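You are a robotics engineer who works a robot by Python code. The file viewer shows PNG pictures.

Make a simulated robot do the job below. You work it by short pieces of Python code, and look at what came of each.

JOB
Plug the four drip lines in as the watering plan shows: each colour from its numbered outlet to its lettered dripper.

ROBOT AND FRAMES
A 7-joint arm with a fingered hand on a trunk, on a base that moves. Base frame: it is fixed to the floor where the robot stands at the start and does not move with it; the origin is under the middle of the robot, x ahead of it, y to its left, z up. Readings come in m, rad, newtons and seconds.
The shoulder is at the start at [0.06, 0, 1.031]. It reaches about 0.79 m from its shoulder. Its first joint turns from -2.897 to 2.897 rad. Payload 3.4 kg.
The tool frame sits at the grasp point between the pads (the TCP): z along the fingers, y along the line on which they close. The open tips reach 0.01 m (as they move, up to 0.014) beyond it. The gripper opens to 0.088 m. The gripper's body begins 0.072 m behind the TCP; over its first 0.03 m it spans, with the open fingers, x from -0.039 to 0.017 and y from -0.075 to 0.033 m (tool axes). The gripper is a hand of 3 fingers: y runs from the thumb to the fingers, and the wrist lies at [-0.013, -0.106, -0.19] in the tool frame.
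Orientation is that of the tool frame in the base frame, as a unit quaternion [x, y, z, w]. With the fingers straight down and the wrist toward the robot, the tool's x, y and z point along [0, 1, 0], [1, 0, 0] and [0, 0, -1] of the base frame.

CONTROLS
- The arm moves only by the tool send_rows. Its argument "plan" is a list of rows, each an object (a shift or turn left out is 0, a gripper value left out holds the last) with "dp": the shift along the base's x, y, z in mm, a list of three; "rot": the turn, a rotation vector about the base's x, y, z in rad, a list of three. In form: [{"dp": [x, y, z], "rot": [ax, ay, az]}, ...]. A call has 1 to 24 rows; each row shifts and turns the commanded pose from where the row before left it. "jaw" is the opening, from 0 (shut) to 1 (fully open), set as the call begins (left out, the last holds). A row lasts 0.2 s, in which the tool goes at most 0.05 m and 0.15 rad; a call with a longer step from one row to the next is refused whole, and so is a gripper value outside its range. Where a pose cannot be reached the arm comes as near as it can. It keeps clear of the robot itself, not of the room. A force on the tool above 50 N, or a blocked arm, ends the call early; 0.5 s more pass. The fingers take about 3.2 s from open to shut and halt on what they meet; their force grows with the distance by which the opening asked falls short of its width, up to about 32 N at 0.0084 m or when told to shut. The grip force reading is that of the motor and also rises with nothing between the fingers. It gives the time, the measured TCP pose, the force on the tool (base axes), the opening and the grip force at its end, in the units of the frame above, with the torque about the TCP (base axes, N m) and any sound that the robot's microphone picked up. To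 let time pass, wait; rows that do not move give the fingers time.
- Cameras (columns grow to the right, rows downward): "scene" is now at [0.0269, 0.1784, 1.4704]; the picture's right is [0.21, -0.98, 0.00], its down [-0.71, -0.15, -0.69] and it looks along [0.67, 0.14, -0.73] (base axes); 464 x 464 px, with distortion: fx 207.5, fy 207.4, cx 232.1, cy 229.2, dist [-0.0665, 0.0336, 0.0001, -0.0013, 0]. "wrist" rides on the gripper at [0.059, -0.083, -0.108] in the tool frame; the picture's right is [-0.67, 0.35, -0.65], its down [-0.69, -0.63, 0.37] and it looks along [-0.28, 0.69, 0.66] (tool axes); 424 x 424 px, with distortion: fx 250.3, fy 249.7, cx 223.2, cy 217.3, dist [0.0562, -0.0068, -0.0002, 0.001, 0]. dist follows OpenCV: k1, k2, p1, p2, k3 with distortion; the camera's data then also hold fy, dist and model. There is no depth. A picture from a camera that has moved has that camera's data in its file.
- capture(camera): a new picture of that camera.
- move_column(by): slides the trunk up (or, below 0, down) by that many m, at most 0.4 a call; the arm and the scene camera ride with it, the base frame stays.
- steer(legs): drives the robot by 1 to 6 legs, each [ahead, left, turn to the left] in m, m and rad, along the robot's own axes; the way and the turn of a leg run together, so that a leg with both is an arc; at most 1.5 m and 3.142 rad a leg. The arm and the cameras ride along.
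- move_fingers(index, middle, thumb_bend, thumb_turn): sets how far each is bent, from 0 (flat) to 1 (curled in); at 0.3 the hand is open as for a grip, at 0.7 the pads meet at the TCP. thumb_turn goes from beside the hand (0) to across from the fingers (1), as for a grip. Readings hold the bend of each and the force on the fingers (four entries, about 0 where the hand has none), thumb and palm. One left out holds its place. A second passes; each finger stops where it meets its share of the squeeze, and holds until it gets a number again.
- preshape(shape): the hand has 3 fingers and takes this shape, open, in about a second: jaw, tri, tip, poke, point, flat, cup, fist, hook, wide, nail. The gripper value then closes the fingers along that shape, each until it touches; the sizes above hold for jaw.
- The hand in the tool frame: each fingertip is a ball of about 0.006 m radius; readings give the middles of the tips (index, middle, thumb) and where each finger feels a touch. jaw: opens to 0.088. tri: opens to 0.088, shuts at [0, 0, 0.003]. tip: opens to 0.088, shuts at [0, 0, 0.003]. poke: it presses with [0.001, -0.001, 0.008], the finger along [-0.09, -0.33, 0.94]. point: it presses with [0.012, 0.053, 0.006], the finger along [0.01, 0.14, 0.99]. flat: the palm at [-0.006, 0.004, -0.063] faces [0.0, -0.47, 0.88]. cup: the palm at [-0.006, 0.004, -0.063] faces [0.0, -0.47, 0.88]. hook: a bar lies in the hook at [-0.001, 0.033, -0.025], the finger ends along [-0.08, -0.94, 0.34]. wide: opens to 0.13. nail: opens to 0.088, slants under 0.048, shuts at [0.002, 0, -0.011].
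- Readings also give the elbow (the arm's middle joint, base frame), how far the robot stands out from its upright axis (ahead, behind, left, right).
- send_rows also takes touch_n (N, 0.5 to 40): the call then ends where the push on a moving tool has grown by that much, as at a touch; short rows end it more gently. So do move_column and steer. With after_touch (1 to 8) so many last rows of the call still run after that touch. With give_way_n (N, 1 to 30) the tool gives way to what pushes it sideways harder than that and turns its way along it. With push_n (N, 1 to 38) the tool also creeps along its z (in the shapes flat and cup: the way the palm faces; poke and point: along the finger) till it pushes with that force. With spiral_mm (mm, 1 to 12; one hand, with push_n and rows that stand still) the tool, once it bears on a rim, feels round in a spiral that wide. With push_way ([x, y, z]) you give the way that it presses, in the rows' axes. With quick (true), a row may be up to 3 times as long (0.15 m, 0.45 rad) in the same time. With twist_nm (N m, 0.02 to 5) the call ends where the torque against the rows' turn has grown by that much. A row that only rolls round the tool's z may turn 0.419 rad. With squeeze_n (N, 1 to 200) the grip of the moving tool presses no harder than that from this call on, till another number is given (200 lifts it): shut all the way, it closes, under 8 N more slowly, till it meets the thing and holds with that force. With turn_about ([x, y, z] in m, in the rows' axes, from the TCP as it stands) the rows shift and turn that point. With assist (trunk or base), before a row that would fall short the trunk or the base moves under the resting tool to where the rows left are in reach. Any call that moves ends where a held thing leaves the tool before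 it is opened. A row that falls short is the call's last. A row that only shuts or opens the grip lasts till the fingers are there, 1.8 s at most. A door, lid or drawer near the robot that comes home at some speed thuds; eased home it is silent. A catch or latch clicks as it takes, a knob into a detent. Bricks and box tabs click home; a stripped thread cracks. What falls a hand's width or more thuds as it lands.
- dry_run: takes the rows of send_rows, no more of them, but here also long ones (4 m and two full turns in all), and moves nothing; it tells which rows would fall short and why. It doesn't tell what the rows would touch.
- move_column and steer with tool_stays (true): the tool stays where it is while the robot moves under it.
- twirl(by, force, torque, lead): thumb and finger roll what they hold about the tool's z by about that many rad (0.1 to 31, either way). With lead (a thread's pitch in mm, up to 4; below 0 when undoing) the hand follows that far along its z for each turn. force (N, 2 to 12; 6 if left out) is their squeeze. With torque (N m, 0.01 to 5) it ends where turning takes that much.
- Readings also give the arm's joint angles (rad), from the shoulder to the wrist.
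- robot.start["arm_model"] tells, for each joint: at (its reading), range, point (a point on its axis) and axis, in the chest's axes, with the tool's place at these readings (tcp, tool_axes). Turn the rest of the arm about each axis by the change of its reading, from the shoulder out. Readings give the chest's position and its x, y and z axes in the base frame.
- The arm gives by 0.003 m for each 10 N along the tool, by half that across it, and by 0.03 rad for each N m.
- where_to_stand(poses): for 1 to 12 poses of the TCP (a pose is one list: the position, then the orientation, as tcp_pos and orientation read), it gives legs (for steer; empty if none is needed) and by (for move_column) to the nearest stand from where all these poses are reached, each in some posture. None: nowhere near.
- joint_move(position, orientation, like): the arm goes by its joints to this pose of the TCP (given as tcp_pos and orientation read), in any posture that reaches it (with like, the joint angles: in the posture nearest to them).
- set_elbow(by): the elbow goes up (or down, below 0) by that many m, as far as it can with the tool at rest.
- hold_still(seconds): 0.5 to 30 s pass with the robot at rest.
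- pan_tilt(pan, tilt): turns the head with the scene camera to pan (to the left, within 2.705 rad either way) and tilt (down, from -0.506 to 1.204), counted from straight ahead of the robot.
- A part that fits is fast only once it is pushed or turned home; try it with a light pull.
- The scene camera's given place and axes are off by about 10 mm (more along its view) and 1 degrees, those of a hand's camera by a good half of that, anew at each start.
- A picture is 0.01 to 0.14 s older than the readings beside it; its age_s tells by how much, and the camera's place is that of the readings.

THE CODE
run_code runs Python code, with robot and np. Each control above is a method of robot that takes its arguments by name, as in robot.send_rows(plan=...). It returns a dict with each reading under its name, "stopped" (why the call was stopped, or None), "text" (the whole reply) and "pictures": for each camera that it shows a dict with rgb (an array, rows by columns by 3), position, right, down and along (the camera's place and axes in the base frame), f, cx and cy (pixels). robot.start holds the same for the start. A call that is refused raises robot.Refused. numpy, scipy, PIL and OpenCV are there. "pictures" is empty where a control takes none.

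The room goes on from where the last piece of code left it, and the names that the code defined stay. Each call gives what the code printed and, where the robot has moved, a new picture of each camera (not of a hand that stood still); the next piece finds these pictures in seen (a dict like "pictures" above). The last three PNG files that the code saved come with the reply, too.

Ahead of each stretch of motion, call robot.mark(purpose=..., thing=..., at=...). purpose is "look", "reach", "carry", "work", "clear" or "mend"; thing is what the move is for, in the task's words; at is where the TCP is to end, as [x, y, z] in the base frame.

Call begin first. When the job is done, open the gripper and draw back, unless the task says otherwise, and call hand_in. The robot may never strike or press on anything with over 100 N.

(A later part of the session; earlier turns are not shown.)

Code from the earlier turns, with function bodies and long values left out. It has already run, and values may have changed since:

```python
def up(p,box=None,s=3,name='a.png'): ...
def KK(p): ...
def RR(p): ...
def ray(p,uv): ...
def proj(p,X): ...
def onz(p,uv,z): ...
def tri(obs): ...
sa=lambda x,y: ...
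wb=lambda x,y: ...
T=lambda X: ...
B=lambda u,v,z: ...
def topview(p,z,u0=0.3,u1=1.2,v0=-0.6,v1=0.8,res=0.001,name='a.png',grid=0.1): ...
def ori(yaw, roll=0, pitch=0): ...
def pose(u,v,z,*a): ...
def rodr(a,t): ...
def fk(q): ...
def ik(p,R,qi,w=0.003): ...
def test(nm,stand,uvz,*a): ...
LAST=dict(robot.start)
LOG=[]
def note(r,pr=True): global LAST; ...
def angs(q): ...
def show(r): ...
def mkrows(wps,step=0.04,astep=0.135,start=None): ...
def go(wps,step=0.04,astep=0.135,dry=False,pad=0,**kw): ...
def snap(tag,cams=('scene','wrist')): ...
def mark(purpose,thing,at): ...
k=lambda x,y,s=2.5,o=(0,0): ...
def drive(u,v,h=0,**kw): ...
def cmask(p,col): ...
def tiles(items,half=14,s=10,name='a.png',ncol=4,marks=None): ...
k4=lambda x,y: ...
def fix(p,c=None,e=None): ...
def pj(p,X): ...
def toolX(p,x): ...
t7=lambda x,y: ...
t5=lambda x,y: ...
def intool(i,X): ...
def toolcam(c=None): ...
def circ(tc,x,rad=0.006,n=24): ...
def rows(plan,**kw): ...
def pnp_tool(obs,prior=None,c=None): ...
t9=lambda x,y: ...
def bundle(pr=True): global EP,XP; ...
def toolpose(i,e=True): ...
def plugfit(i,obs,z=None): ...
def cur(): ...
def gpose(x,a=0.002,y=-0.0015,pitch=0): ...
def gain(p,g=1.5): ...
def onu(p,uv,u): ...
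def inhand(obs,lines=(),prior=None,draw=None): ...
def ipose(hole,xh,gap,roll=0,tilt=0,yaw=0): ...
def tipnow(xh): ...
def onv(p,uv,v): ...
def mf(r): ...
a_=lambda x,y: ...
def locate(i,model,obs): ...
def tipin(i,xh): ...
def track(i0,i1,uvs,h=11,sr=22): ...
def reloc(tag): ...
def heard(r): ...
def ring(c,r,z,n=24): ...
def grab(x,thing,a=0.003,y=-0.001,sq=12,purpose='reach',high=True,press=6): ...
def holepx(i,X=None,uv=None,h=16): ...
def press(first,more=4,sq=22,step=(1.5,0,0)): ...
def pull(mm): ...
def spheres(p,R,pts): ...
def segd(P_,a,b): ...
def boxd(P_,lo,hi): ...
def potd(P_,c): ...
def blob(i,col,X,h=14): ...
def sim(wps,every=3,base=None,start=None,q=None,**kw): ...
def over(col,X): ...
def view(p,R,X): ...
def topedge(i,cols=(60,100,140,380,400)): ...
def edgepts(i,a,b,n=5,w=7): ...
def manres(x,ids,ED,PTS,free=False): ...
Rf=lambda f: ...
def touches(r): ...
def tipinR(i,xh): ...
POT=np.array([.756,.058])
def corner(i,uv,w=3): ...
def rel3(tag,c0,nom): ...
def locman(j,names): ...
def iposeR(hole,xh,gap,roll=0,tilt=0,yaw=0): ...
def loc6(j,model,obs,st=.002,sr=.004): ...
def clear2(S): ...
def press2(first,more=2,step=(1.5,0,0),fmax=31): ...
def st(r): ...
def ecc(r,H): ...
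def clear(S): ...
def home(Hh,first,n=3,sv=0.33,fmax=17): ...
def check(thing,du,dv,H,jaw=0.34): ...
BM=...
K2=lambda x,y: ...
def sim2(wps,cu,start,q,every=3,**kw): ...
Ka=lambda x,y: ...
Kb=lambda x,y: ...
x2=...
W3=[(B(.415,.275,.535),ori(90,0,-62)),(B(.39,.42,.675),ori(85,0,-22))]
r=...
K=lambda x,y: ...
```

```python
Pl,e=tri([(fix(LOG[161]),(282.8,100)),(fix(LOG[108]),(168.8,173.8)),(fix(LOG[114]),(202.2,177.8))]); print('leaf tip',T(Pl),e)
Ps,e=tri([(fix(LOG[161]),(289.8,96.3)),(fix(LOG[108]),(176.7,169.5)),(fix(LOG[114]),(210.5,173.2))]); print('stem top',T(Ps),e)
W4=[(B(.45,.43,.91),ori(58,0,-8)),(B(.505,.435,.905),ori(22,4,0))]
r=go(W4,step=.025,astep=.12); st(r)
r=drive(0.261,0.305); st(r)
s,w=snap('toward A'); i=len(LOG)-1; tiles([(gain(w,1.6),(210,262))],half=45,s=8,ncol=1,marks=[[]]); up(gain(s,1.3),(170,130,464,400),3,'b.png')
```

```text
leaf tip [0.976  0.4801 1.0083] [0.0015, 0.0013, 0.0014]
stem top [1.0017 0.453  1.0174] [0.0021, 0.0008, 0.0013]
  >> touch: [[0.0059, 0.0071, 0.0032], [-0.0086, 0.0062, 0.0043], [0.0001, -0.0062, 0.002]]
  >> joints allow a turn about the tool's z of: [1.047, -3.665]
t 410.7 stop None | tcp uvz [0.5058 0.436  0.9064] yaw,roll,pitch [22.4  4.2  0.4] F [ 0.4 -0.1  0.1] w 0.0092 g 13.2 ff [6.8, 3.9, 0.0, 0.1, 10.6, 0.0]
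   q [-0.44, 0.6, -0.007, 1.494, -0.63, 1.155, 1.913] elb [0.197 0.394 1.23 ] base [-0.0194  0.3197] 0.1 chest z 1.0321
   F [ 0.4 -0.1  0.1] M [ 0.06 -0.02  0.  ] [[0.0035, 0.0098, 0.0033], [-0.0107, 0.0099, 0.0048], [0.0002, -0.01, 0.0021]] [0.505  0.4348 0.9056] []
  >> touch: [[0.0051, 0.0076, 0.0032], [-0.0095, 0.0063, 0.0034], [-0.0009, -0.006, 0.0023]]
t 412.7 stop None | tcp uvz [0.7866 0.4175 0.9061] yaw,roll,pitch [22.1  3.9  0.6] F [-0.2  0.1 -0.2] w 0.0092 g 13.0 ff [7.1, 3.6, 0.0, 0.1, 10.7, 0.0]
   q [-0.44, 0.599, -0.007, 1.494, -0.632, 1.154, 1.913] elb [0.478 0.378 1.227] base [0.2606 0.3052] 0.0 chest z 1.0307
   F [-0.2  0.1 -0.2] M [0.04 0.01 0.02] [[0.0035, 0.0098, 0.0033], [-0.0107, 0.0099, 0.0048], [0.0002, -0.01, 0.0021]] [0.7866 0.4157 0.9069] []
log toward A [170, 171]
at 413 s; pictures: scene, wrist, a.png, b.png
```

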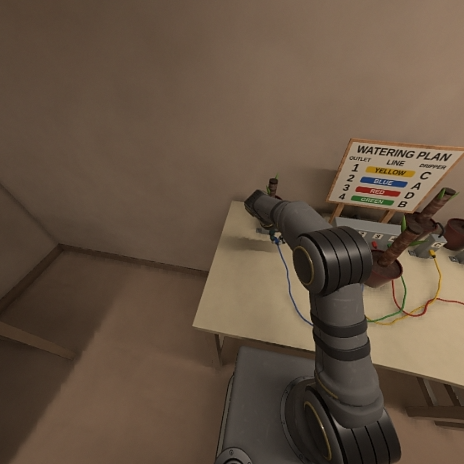

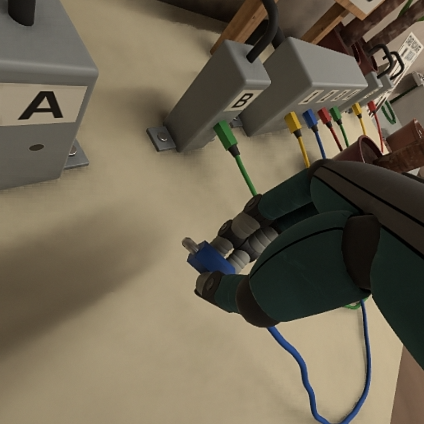

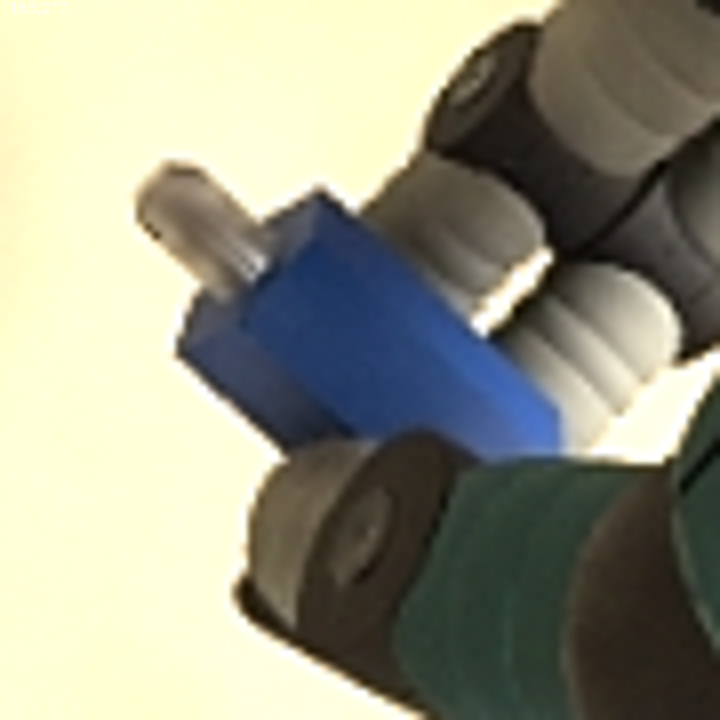

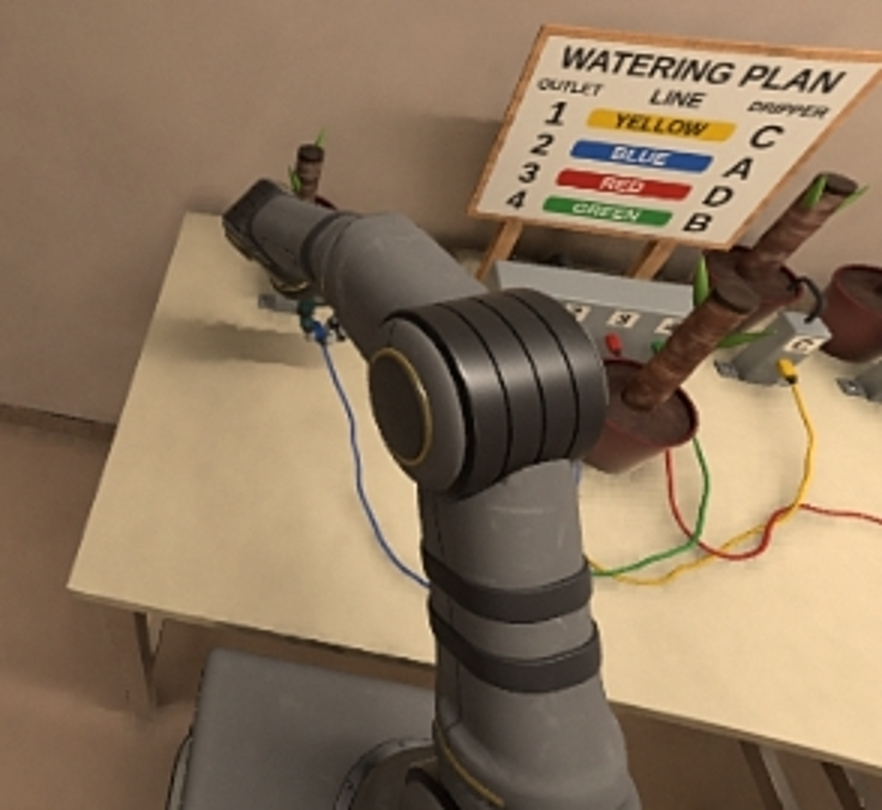

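```python
xh=inhand({0:K(320,186),1:K(316,232),2:K(236,320),3:K(175,353),8:K(562,408),4:K(560,455),'t':K(153,178)},[((3,6),K(282,450)),((2,5),K(358,433))],{1:(-.0,.0005)})
X=B(.8885,.4535,.8695); q=holepx(171,X,h=14); p=fix(LOG[171]); print(T(onz(p,q,.8695)),T(onv(p,q,.4535)))
ob=[(fix(LOG[j]),holepx(j,X,h=5)) for j in (139,140,147)]+[(p,q)]*2; P_,e=tri(ob); print(T(P_),e)
print('B boot',T(onz(p,(236,153.5),.8695)),'B screw',T(onz(p,(161.5,134.5),.826)),T(BM['screw']))
HA=T(onz(p,q,.8695))
a,Ra=ipose((HA[0],(HA[1]+.4535)/2,.8698),xh,0.012,roll=15,tilt=2.5,yaw=0); print(T(a),angs(Ra.as_quat()))
W=[(B(.825,.445,.882),ori(7,11,2.5)),(a,Ra)]
sim(W+[(a+B(.026,0,0),Ra)],every=3,step=0.02,astep=0.08); go(W+[(a+B(.028,.003,0),Ra)],dry=True)
```

```text
centre [4.5 0.1 1.4] rpy [-29.8  -1.7   0.8] sd [0.3 0.4 0.6] [1.2 1.1 0.8] tip [24.3  0.4  2. ] res [-0.2 -1.7 -1.  -0.7 -0.4 -0.1 -1.1 -0.3 -0.9 -1.   1.   2.1  2.1  2.3 -0.2  0.7  0.2]
hole px 171 [ 35.9706 147.1176] pred [ 36.1709 148.7445] area 68
[0.8894 0.4532 0.8695] [0.8889 0.4535 0.8705]
hole px 139 [290.125   69.6667] pred [291.0684  69.5451] area 24
hole px 140 [309.1111  47.7778] pred [309.0274  48.1012] area 27
hole px 147 [274.6818  17.3636] pred [274.5128  16.642 ] area 22
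[0.8896 0.4534 0.869 ] [0.0011, 0.0006, 0.0005, 0.0003, 0.0003]
B boot [0.8567 0.2997 0.8695] B screw [0.9093 0.3339 0.826 ] [0.9079 0.3354 0.826 ]
[0.853  0.4533 0.87  ] [-0.3 15.   4.2]
0 [0.79  0.42  0.904] e0.000 [-0.44  0.62 -0.01  1.45 -0.61  1.17  1.93] elb [0.48 0.38 1.22] {}
3 [0.821 0.443 0.884] e0.000 [-0.41  0.83  0.01  1.15 -0.48  1.29  2.02] elb [0.52 0.39 1.18] {}
6 [0.869 0.453 0.87 ] e0.000 [-0.36  1.12  0.02  0.66 -0.41  1.45  2.03] elb [0.55 0.39 1.11] {'plants': 22, 'A': 3}
7 [0.879 0.453 0.87 ] e0.000 [-0.36  1.23  0.02  0.47 -0.41  1.52  1.99] elb [0.56 0.4  1.09] {'plants': 15, 'A': -6}
{'stem': (296, 0), 'leaf': (303, 0), 'pot': (259, 0), 'man': (203, 0), 'sign': (191, 7), 'plants': (15, 7), 'B': (79, 7), 'A': (-6, 7)}
5 every row is in reach
fingertips at the last pose, as now bent (base frame): [[0.62, 0.775, 0.864], [0.607, 0.77, 0.862], [0.608, 0.791, 0.87]]
at 413 s; pictures: scene, wrist
```

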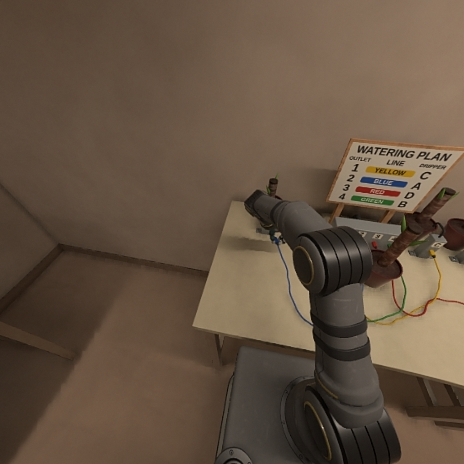

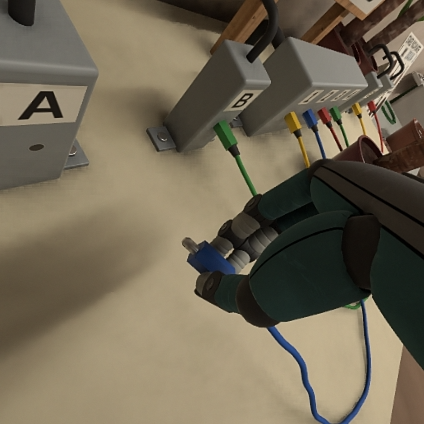

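```python
r=go(W,step=0.02,astep=0.08)
w,=snap('before A',('wrist',)); i=len(LOG)-1; p=fix(w)
AMd={n:v+B(0,.1490,0) for n,v in BM.items()}; ms=pj(p,np.array(list(AMd.values()))); print(ms,tipnow(xh),T(cur()[0]))
tiles([(gain(w,1.6),(205,258)),(gain(w,1.6),ms[0]),(gain(w,1.5),ms[4])],half=40,s=6,ncol=2,marks=[ms,ms,ms])
```

```text
>> touch: [[0.0049, 0.007, 0.0031], [-0.0084, 0.0055, 0.0027], [0.0008, -0.0061, 0.0023]]
  >> joints allow a turn about the tool's z of: [0.175, -3.491]
t 414.8 stop None | tcp uvz [0.8527 0.4548 0.8691] yaw,roll,pitch [-0.1 14.8  4.4] F [ 0.1 -0.5  0.7] w 0.0093 g 13.1 ff [6.4, 4.4, 0.1, 0.0, 10.8, 0.0]
   q [-0.384, 1.0, 0.009, 0.89, -0.401, 1.351, 2.08] elb [0.538 0.392 1.145] base [0.2604 0.3052] 0.0 chest z 1.0307
log before A [172]
[[ 81.7647 256.9321]
 [ 50.0043 259.3719]
 [ 85.8138 283.9615]
 [164.7825 224.4642]
 [167.511  135.8243]] (array([0.8751, 0.4531, 0.8696]), array([ 0.999 , -0.0067,  0.045 ])) [0.8508 0.453  0.8698]
at 415 s; pictures: scene, wrist, a.png
```

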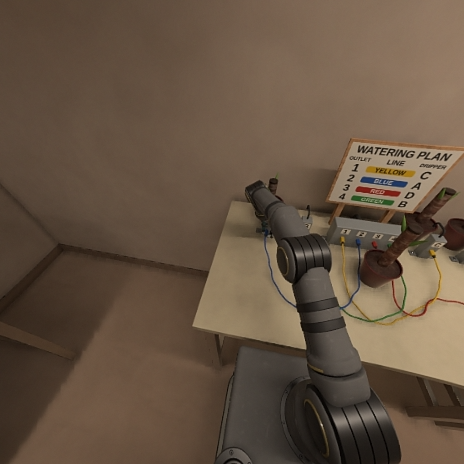

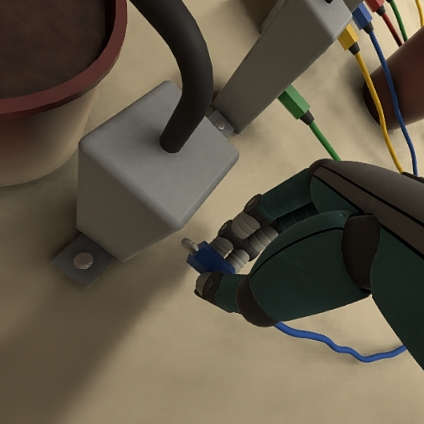

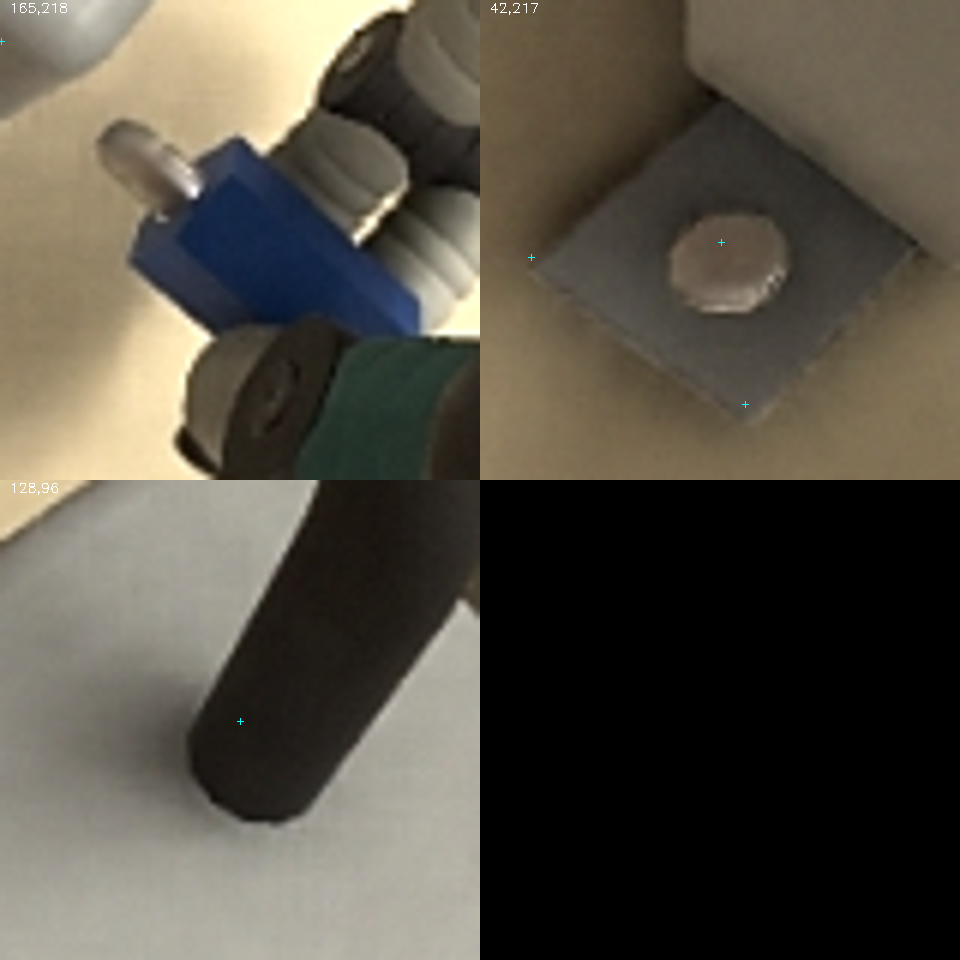

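```python
K2=lambda x,y:k(x-480,y,6,(42,217))
ob={'screw':K2(731,258),'c1':K2(531,266),'c2':K2(750,420),'tube':k(254,768-480,6,(128,96))}
print(T(onz(p,ob['tube'],.923)),T(onz(p,ob['screw'],.826)))
inv=loc6(172,AMd,ob,st=.0015,sr=.002); print(T(inv(tipin(172,xh))),T(AMd['hole']))
# the same measure at B when the pin was in the hole (picture 154)
inv=loc6(154,BM,{'screw':k(762-504,287,7,(54,254)),'tube':k(214,770-504,7,(196,122))},st=.0015,sr=.002)
xg=np.array([.0038,-.0021,.0024,-.19,.007,.02]); print(T(inv(tipin(154,xg)))+[0,.149,0])
```

```text
[0.9078 0.4524 0.923 ] [0.9062 0.485  0.826 ]
shift [-0.0016  0.0008 -0.0014] rot [ 0.     -0.0038 -0.0017] res [-1.2 -0.   2.4  2.2  0.3 -0.3 -0.9 -1.2 -1.2  0.  -0.9  0.8 -1.7 -0.9]
[0.8767 0.4524 0.8709] [0.8882 0.4538 0.8695]
shift [-0.0024 -0.0017  0.0005] rot [-0.0005 -0.0023 -0.0008] res [ 0.8  1.2 -0.8 -0.8 -1.  -1.7  0.3  0.3 -1.1 -0.4]
[0.8917 0.4531 0.8691]
at 415 s; pictures: none, as the robot has not moved
```

```python
mark('work','blue line plug into dripper A',B(.873,.454,.870))
r=rows([(3,.5,.2),(3,.4,.2)]); print(T(cur()[0]),tipnow(xh))
r=rows([(1.5,0,0)]*10,touch_n=4); st(r); print(tipnow(xh))
w,=snap('touch A',('wrist',)); p=fix(w); ms=pj(p,np.array(list(AMd.values())))
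tiles([(gain(w,1.8),(205,258)),(gain(w,1.6),ms[0]),(gain(w,1.5),ms[4])],half=40,s=6,ncol=2,marks=[ms,ms,ms])
```

```text
>> touch: [[0.0062, 0.0073, 0.0028], [-0.0091, 0.006, 0.0033], [-0.0006, -0.0056, 0.0015]]
t 415.5 stop None | tcp uvz [0.8602 0.4545 0.8703] yaw,roll,pitch [-0.1 14.8  4.3] F [-0.1 -0.  -0.4] w 0.0093 g 12.9 ff [6.3, 4.4, 0.0, 0.0, 10.8, 0.1]
   q [-0.38, 1.045, 0.009, 0.81, -0.398, 1.386, 2.061] elb [0.547 0.394 1.136] base [0.2604 0.3052] 0.0 chest z 1.0307
[0.8591 0.4545 0.8691] (array([0.8835, 0.4546, 0.8689]), array([ 0.9991, -0.0068,  0.0422]))
  >> touch: [[0.0033, 0.0075, 0.0036], [-0.0088, 0.0064, 0.0029], [0.0, -0.0057, 0.0023]]
  >> stopped in row 8: the force on the tool changed by as much as was asked; the commanded pose now lies on the row's line, as far along as the tool got
t 417.6 stop stopped in row 8: the force on the tool changed by as much as was asked; the commanded pose now lies on the row's line, as far along as the tool got | tcp uvz [0.8667 0.4542 0.8697] yaw,roll,pitch [-0.1 14.8  4.4] F [-0.2 -1.   0.6] w 0.0093 g 12.8 ff [7.5, 3.9, 0.0, 0.0, 10.7, 0.0]
   q [-0.377, 1.1, 0.007, 0.709, -0.394, 1.424, 2.04] elb [0.552 0.396 1.12 ] base [0.2604 0.3052] 0.0 chest z 1.0307
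   F [-0.2 -1.   0.6] M [ 0.03 -0.01  0.02] [[0.0035, 0.0098, 0.0033], [-0.0093, 0.0099, 0.0024], [0.0002, -0.01, 0.0021]] [0.8657 0.4533 0.8701] []
(array([0.8901, 0.4534, 0.8698]), array([ 0.9991, -0.0058,  0.0415]))
log touch A [173]
at 418 s; pictures: scene, wrist, a.png
```

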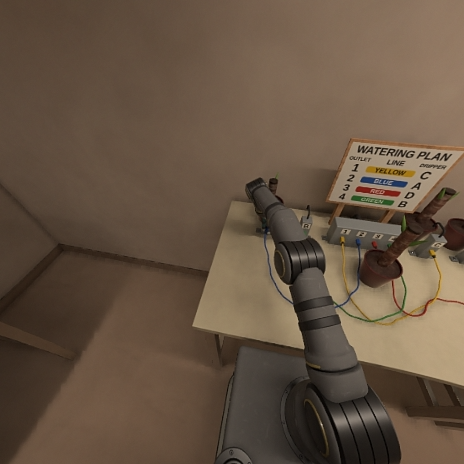

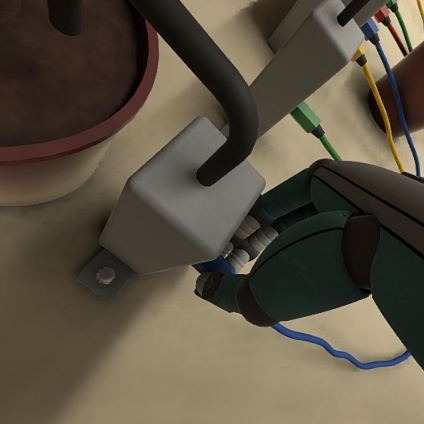

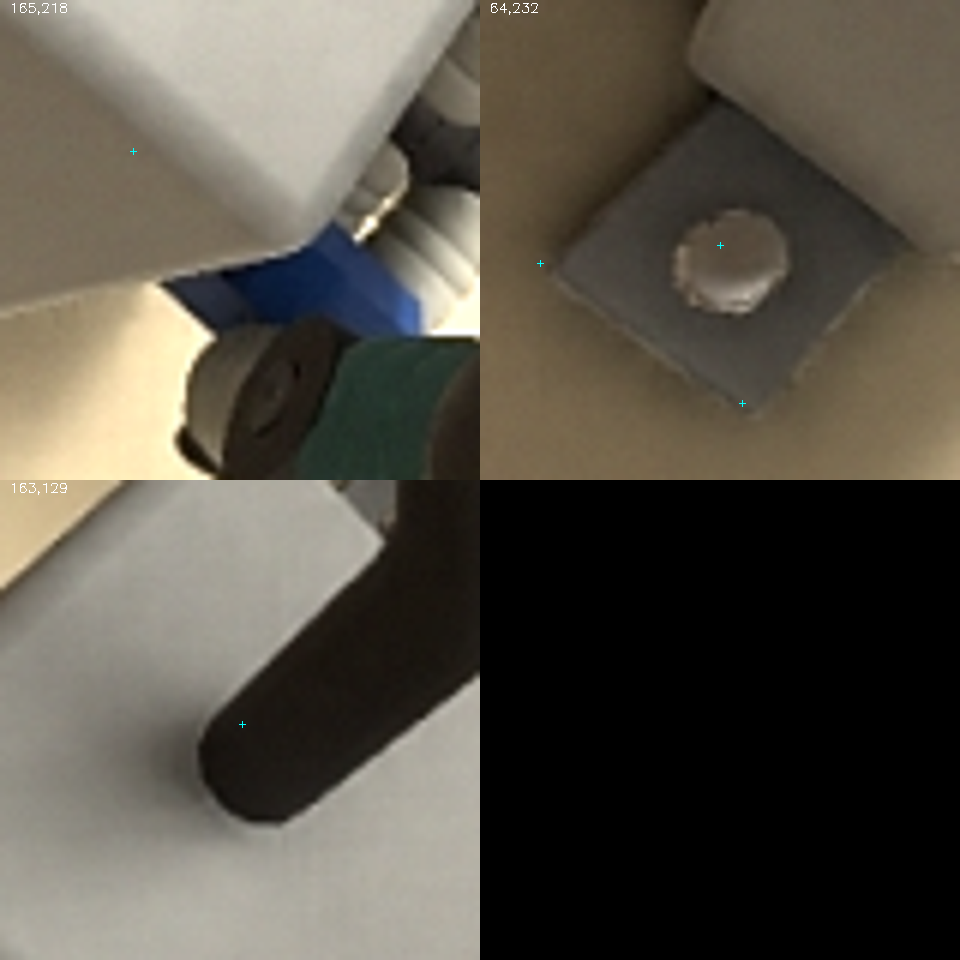

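```python
Hh=(0.889,0.4538,0.8697)
r=rows([(1,.1,.4),(1,.1,.4)]+[(0,0,0)]*4,jaw=0,squeeze_n=26); F,ev,ez=ecc(r,Hh); print(r['fingertips'])
if abs(F[1])<3.5 and abs(F[2])<3.5: r=home(Hh,[(1.8,.6,0.2),(1.8,.6,.2),(1.8,.6,.2)])
```

```text
>> mean force: [-4.66, -3.75, -0.14]
  >> touch: [[0.0051, 0.0071, 0.0026], [-0.0081, 0.0074, 0.0035], [0.0003, -0.0053, 0.0018]]
t 418.9 stop None | tcp uvz [0.8683 0.455  0.8694] yaw,roll,pitch [-0.1 14.8  4.3] F [-5.9 -0.8 -0.7] w 0.0086 g 26.2 ff [15.4, 8.6, 0.0, 0.0, 22.9, 0.0]
   q [-0.377, 1.117, 0.007, 0.682, -0.394, 1.436, 2.035] elb [0.55  0.394 1.114] base [0.2603 0.3052] 0.0 chest z 1.0307
   F [-5.8 -1.5 -0.1] M [ 0.01 -0.   -0.03] P [0.8674 0.455  0.8696] e mm 1.6 1.2 [0.0051, -0.0104, -0.0002] [0.0099, 0.0098, -0.0088] []
[[0.0051, 0.0099, 0.0041], [-0.0104, 0.0098, 0.003], [-0.0002, -0.0088, 0.0026]]
  >> mean force: [-9.36, -8.85, -0.97]
  >> touch: [[0.0041, 0.008, 0.0026], [-0.0105, 0.0065, 0.0034], [-0.0007, -0.0059, 0.0022]]
t 420.2 stop None | tcp uvz [0.8722 0.4567 0.8708] yaw,roll,pitch [-0.2 14.8  4.1] F [-12.7  -4.4  -0.6] w 0.0086 g 26.6 ff [17.2, 9.1, 0.0, 0.1, 21.8, 0.0]
   q [-0.377, 1.162, 0.007, 0.6, -0.393, 1.475, 2.023] elb [0.555 0.396 1.103] base [0.2603 0.3051] 0.0 chest z 1.0322
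   F [-12.2  -4.2  -1. ] M [-0.02  0.06 -0.08] P [0.8713 0.4561 0.8701] e mm 1.8 -3.3 [0.0051, -0.0104, -0.0013] [0.0099, 0.0098, -0.0088] []
  >> mean force: [-7.67, -9.52, -1.54]
  >> touch: [[0.0055, 0.0077, 0.0027], [-0.0093, 0.0074, 0.0029], [-0.0005, -0.0051, 0.0012]]
  >> heard: snap
t 421.3 stop None | tcp uvz [0.8754 0.4571 0.8708] yaw,roll,pitch [-0.2 14.8  4. ] F [-10.9  -4.9  -1.2] w 0.0079 g 25.9 ff [17.7, 9.5, 0.0, 0.0, 21.1, 0.1]
   q [-0.375, 1.199, 0.007, 0.529, -0.391, 1.506, 2.009] elb [0.559 0.395 1.092] base [0.2604 0.3052] 0.0 chest z 1.0322
   F [-10.9  -5.5  -1.5] M [-0.02  0.01 -0.07] P [0.8746 0.456  0.871 ] e mm 3.0 2.6 [0.0052, -0.0104, -0.0013] [0.0107, 0.0098, -0.0088] ['heard: snap']
at 421 s; pictures: scene, wrist
```

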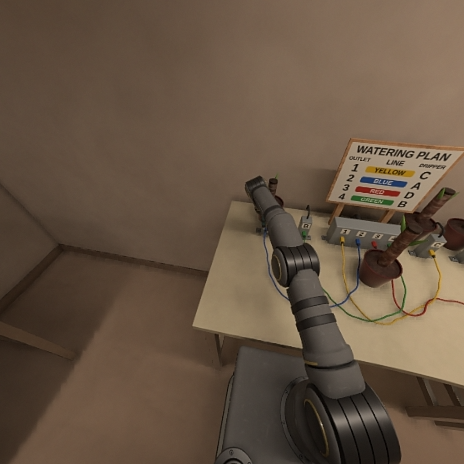

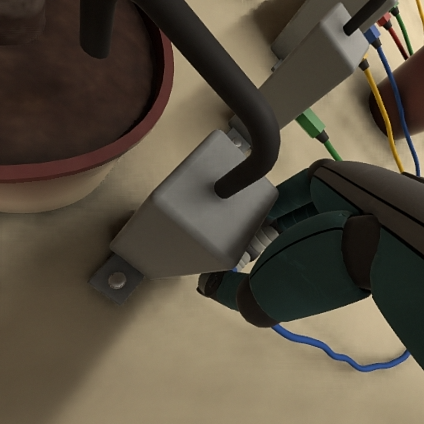

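```python
F=check('blue line plug in dripper A',8.3,3,(0.888,0.4535,0.8697),jaw=0.36)
```

```text
>> mean force: [5.33, 2.87, -0.4]
  >> touch: [[0.0047, 0.0079, 0.0031], [-0.0074, 0.007, 0.0027], [0.0026, -0.0065, 0.0021]]
t 422.6 stop None | tcp uvz [0.8717 0.4562 0.8709] yaw,roll,pitch [-0.  14.9  4.4] F [ 4.8  1.1 -0.5] w 0.0079 g 25.6 ff [14.1, 6.6, 0.0, 0.1, 22.4, 0.0]
   q [-0.377, 1.115, 0.005, 0.677, -0.393, 1.435, 2.032] elb [0.552 0.394 1.115] base [0.2605 0.3052] 0.0 chest z 1.0325
   F [ 4.8  1.1 -0.5] M [0.02 0.01 0.02] [[0.0043, 0.0103, 0.0036], [-0.0101, 0.0088, 0.0036], [0.0021, -0.0092, 0.0011]] [0.8705 0.4546 0.8713] []
pull [ 6.0403  0.4013 -0.4   ]
  >> mean force: [0.34, 0.11, 0.4]
t 423.8 stop None | tcp uvz [0.8723 0.4556 0.8711] yaw,roll,pitch [ 0.  14.8  4.3] F [ 0.9  0.6 -0.5] w 0.0308 g 0.1 ff [0.1, 0.0, 0.1, 0.0, 0.1, 0.1]
   q [-0.374, 1.14, 0.003, 0.637, -0.391, 1.452, 2.023] elb [0.554 0.392 1.109] base [0.2603 0.3052] 0.0 chest z 1.0319
   F [ 0.9  0.6 -0.5] M [-0.03 -0.01  0.03] [[0.0049, 0.0213, 0.0035], [-0.0096, 0.0201, 0.0034], [-0.0006, -0.0221, 0.002]] [0.8715 0.4531 0.8696] []
log released blue line plug in dripper A [174]
at 424 s; pictures: scene, wrist, a.png
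```

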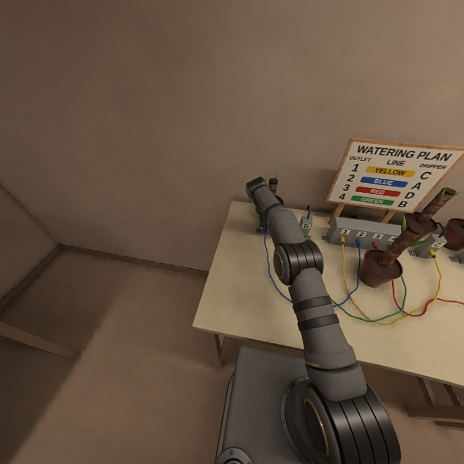

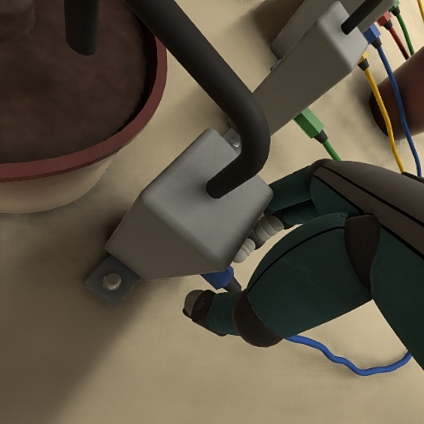

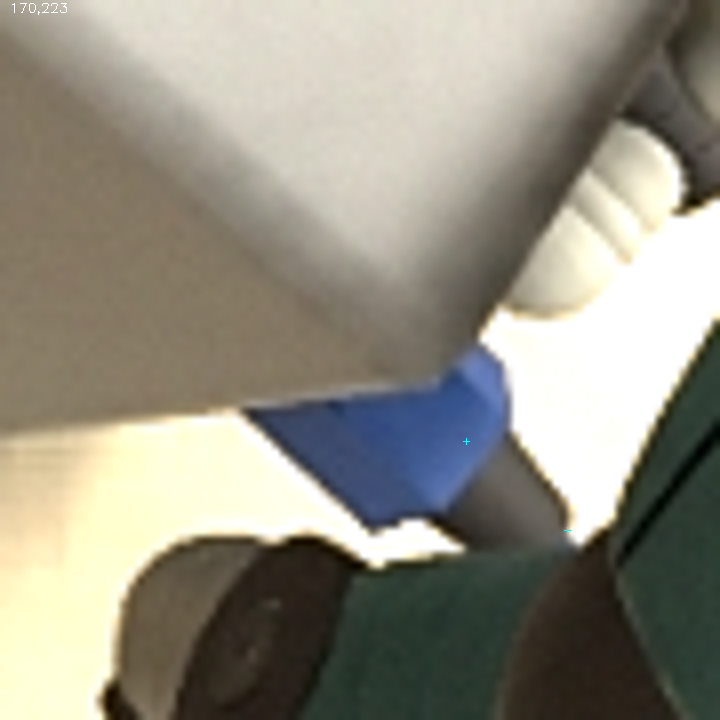

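```python
p0,R0=cur()
W=[(p0+B(-.008,-.003,.026),R0),(B(.83,.465,.915),ori(3,8,3)),(B(.795,.49,.925),ori(8,-3,0))]
sim(W,every=3,step=0.025,astep=0.1); print(view(W[-1][0],W[-1][1],[(.875,v,.87) for v in (.453,.304,.156,-.026,-.328)]))
mark('clear','all four drip lines',B(.66,.50,.99))
r=go(W,step=0.025,astep=0.1)
s,w=snap('side view'); p=fix(w); vs=(.4535,.3045,.156,.0955,.035,-.0257,-.178,-.328)
tiles([(gain(w,1.5),pj(p,B(.875,v,.87))[0]) for v in vs],half=20,s=6,ncol=4,marks=[[]]*8); up(gain(w,1.4),(100,0,424,240),3,'b.png')
```

```text
0 [0.869 0.451 0.882] e0.000 [-0.37  1.09  0.    0.7  -0.39  1.45  2.03] elb [0.55 0.39 1.12] {'plants': 21, 'A': 3}
3 [0.818 0.472 0.919] e0.000 [-0.53  0.91 -0.04  0.92 -0.5   1.53  2.08] elb [0.52 0.41 1.16] {}
5 [0.795 0.49  0.925] e0.000 [-0.63  0.92 -0.06  0.93 -0.58  1.62  2.08] elb [0.51 0.43 1.16] {}
{'stem': (323, 0), 'leaf': (322, 0), 'pot': (294, 0), 'man': (205, 0), 'sign': (194, 0), 'plants': (21, 0), 'B': (81, 0), 'A': (3, 0)}
[[122.0, 176.0], [212.0, 128.0], [252.0, 106.0], [279.0, 90.0], [303.0, 77.0]]
  >> joints allow a turn about the tool's z of: [0.175, -3.665]
t 425.5 stop None | tcp uvz [0.7951 0.4909 0.9263] yaw,roll,pitch [ 7.9 -2.6  0.1] F [-0.9 -0.   0.8] w 0.0324 g 0.0 ff [0.1, 0.0, 0.0, 0.0, 0.1, 0.1]
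   q [-0.628, 0.927, -0.073, 0.916, -0.562, 1.62, 2.072] elb [0.504 0.434 1.163] base [0.2604 0.3052] 0.0 chest z 1.0319
log side view [175, 176]
at 426 s; pictures: scene, wrist, a.png, b.png
```

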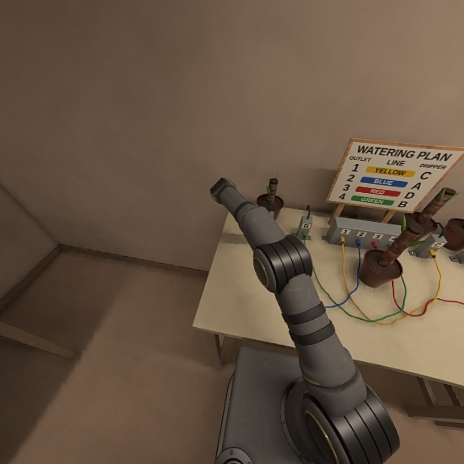

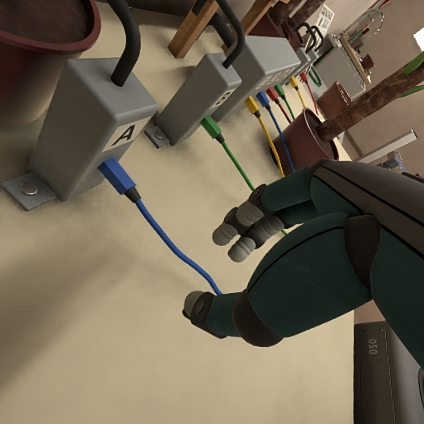

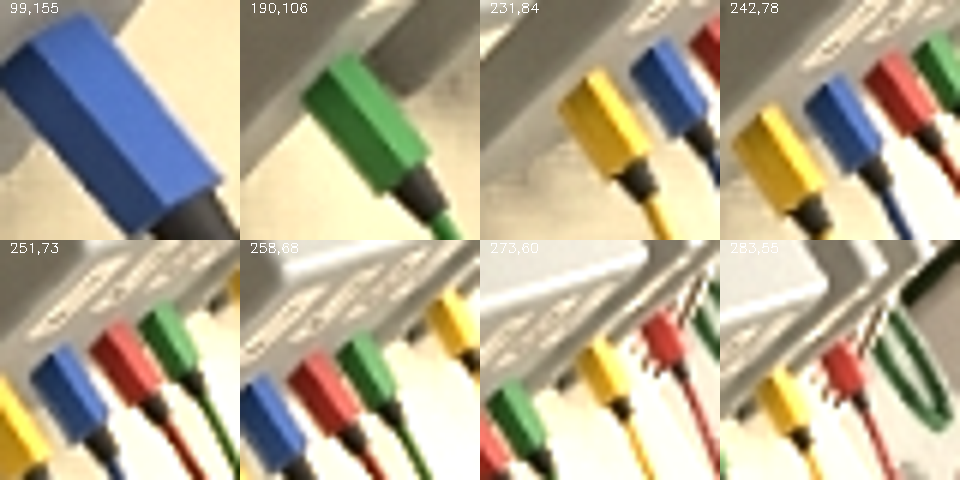

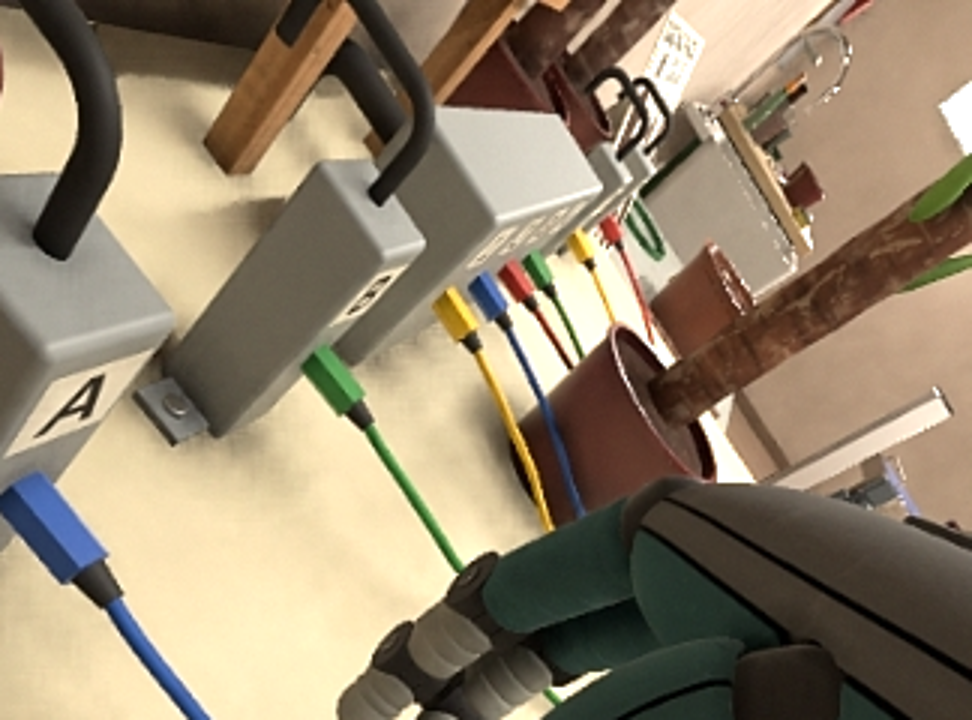

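```python
W=[(B(.70,.52,.96),ori(25,0,0)),(B(.58,.56,1.0),ori(45,0,0))]
sim(W,every=4,step=0.04,astep=0.12)
mark('clear','all four drip lines',W[-1][0])
r=go(W,step=0.04,astep=0.12,jaw=1,pad=3)
s,w=snap('final'); p=fix(s)
ang=np.linspace(0,2*np.pi,12,endpoint=False); rim=np.array([B(POT[0]+.058*np.cos(a_),POT[1]+.058*np.sin(a_),.906) for a_ in ang]+[B(POT[0],POT[1],1.076)])
tiles([(gain(s,1.3),(395,245)),(gain(LOG[0],1.3),pj(fix(LOG[0]),B(POT[0],POT[1],.95))[0])],half=60,s=4,ncol=2,marks=[pj(p,rim),pj(fix(LOG[0]),rim)])
up(gain(s,1.3),(184,125,464,385),3.5,'b.png') if False else up(gain(s,1.3),(184,125,464,385),3,'b.png')
```

```text
0 [0.775 0.496 0.933] e0.000 [-0.66  0.81 -0.06  1.09 -0.57  1.56  2.09] elb [0.49 0.43 1.19] {}
4 [0.633 0.542 0.983] e0.000 [-0.85  0.27  0.1   1.75 -0.65  1.4   2.08] elb [0.39 0.38 1.27] {}
6 [0.58 0.56 1.  ] e0.000 [-0.92  0.14  0.17  1.85 -0.65  1.41  2.07] elb [0.36 0.36 1.29] {}
{'stem': (374, 0), 'leaf': (379, 0), 'pot': (341, 0), 'man': (287, 0), 'sign': (294, 0), 'plants': (144, 0), 'B': (173, 0), 'A': (96, 0)}
  >> mean force: [-0.2, 0.01, -0.34]
  >> joints allow a turn about the tool's z of: [1.396, -4.363]
t 428.3 stop None | tcp uvz [0.581  0.5612 1.0029] yaw,roll,pitch [45.  -0.1 -0.1] F [-0.3  0.  -0.6] w 0.0877 g 0.0 ff [0.0, 0.1, 0.0, 0.0, 0.0, 0.0]
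   q [-0.942, 0.141, 0.138, 1.841, -0.644, 1.414, 2.049] elb [0.358 0.364 1.287] base [0.2604 0.3052] 0.0 chest z 1.0327
log final [177, 178]
at 428 s; pictures: scene, wrist, a.png, b.png
```

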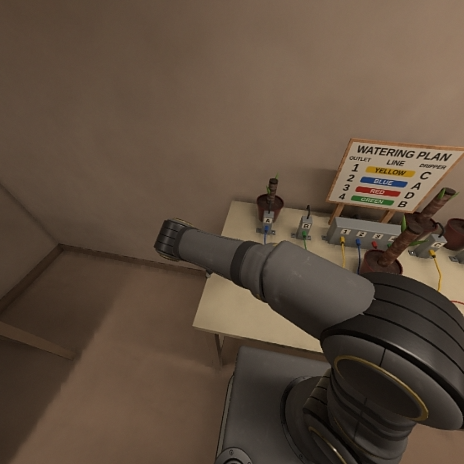

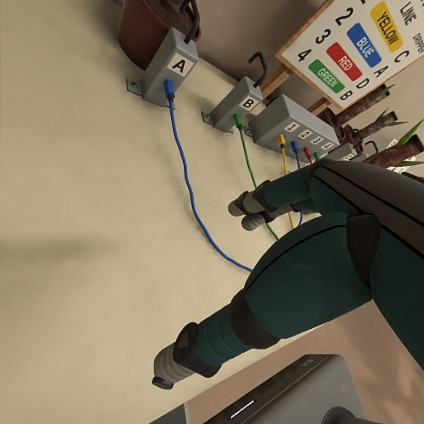

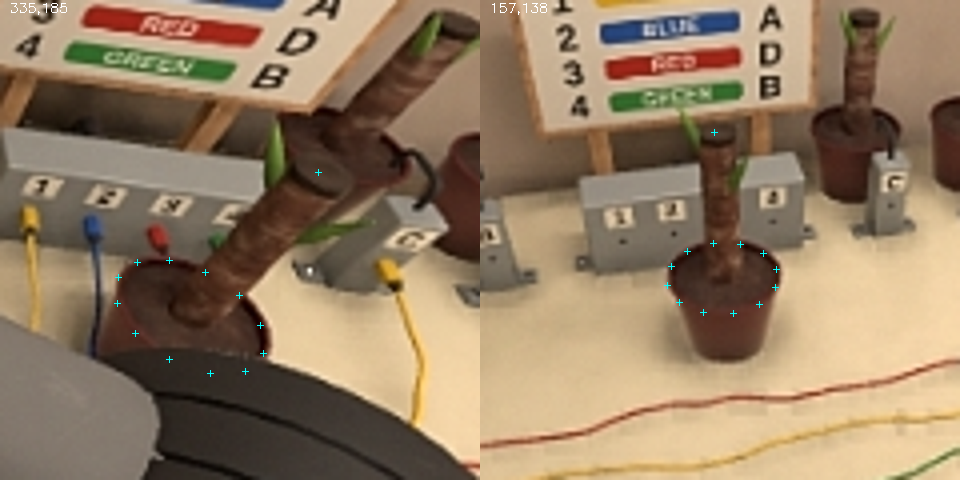

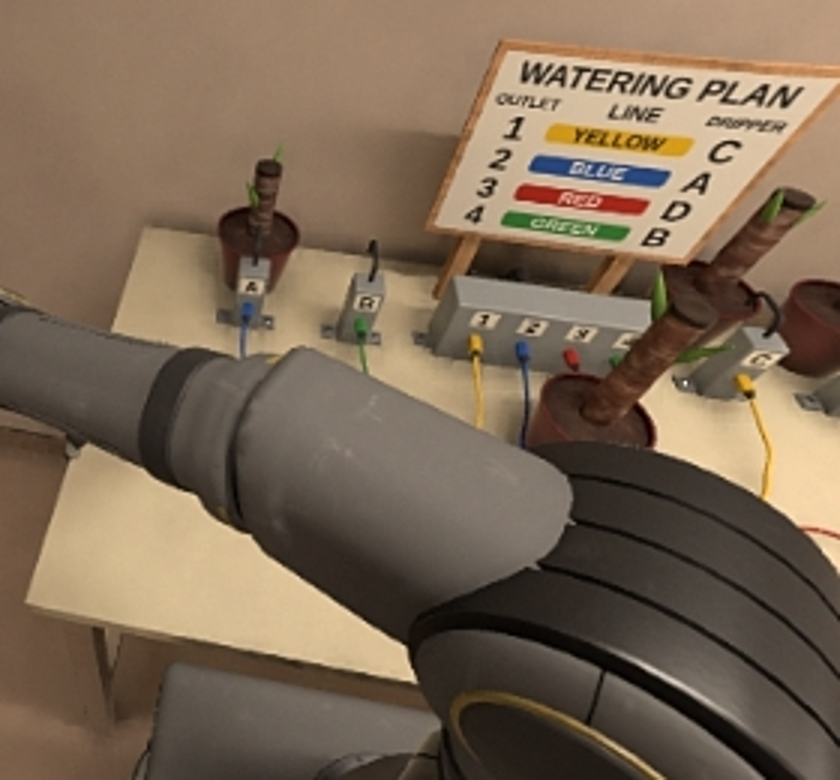

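Request:
hand_in()

```text
Handed in.
```

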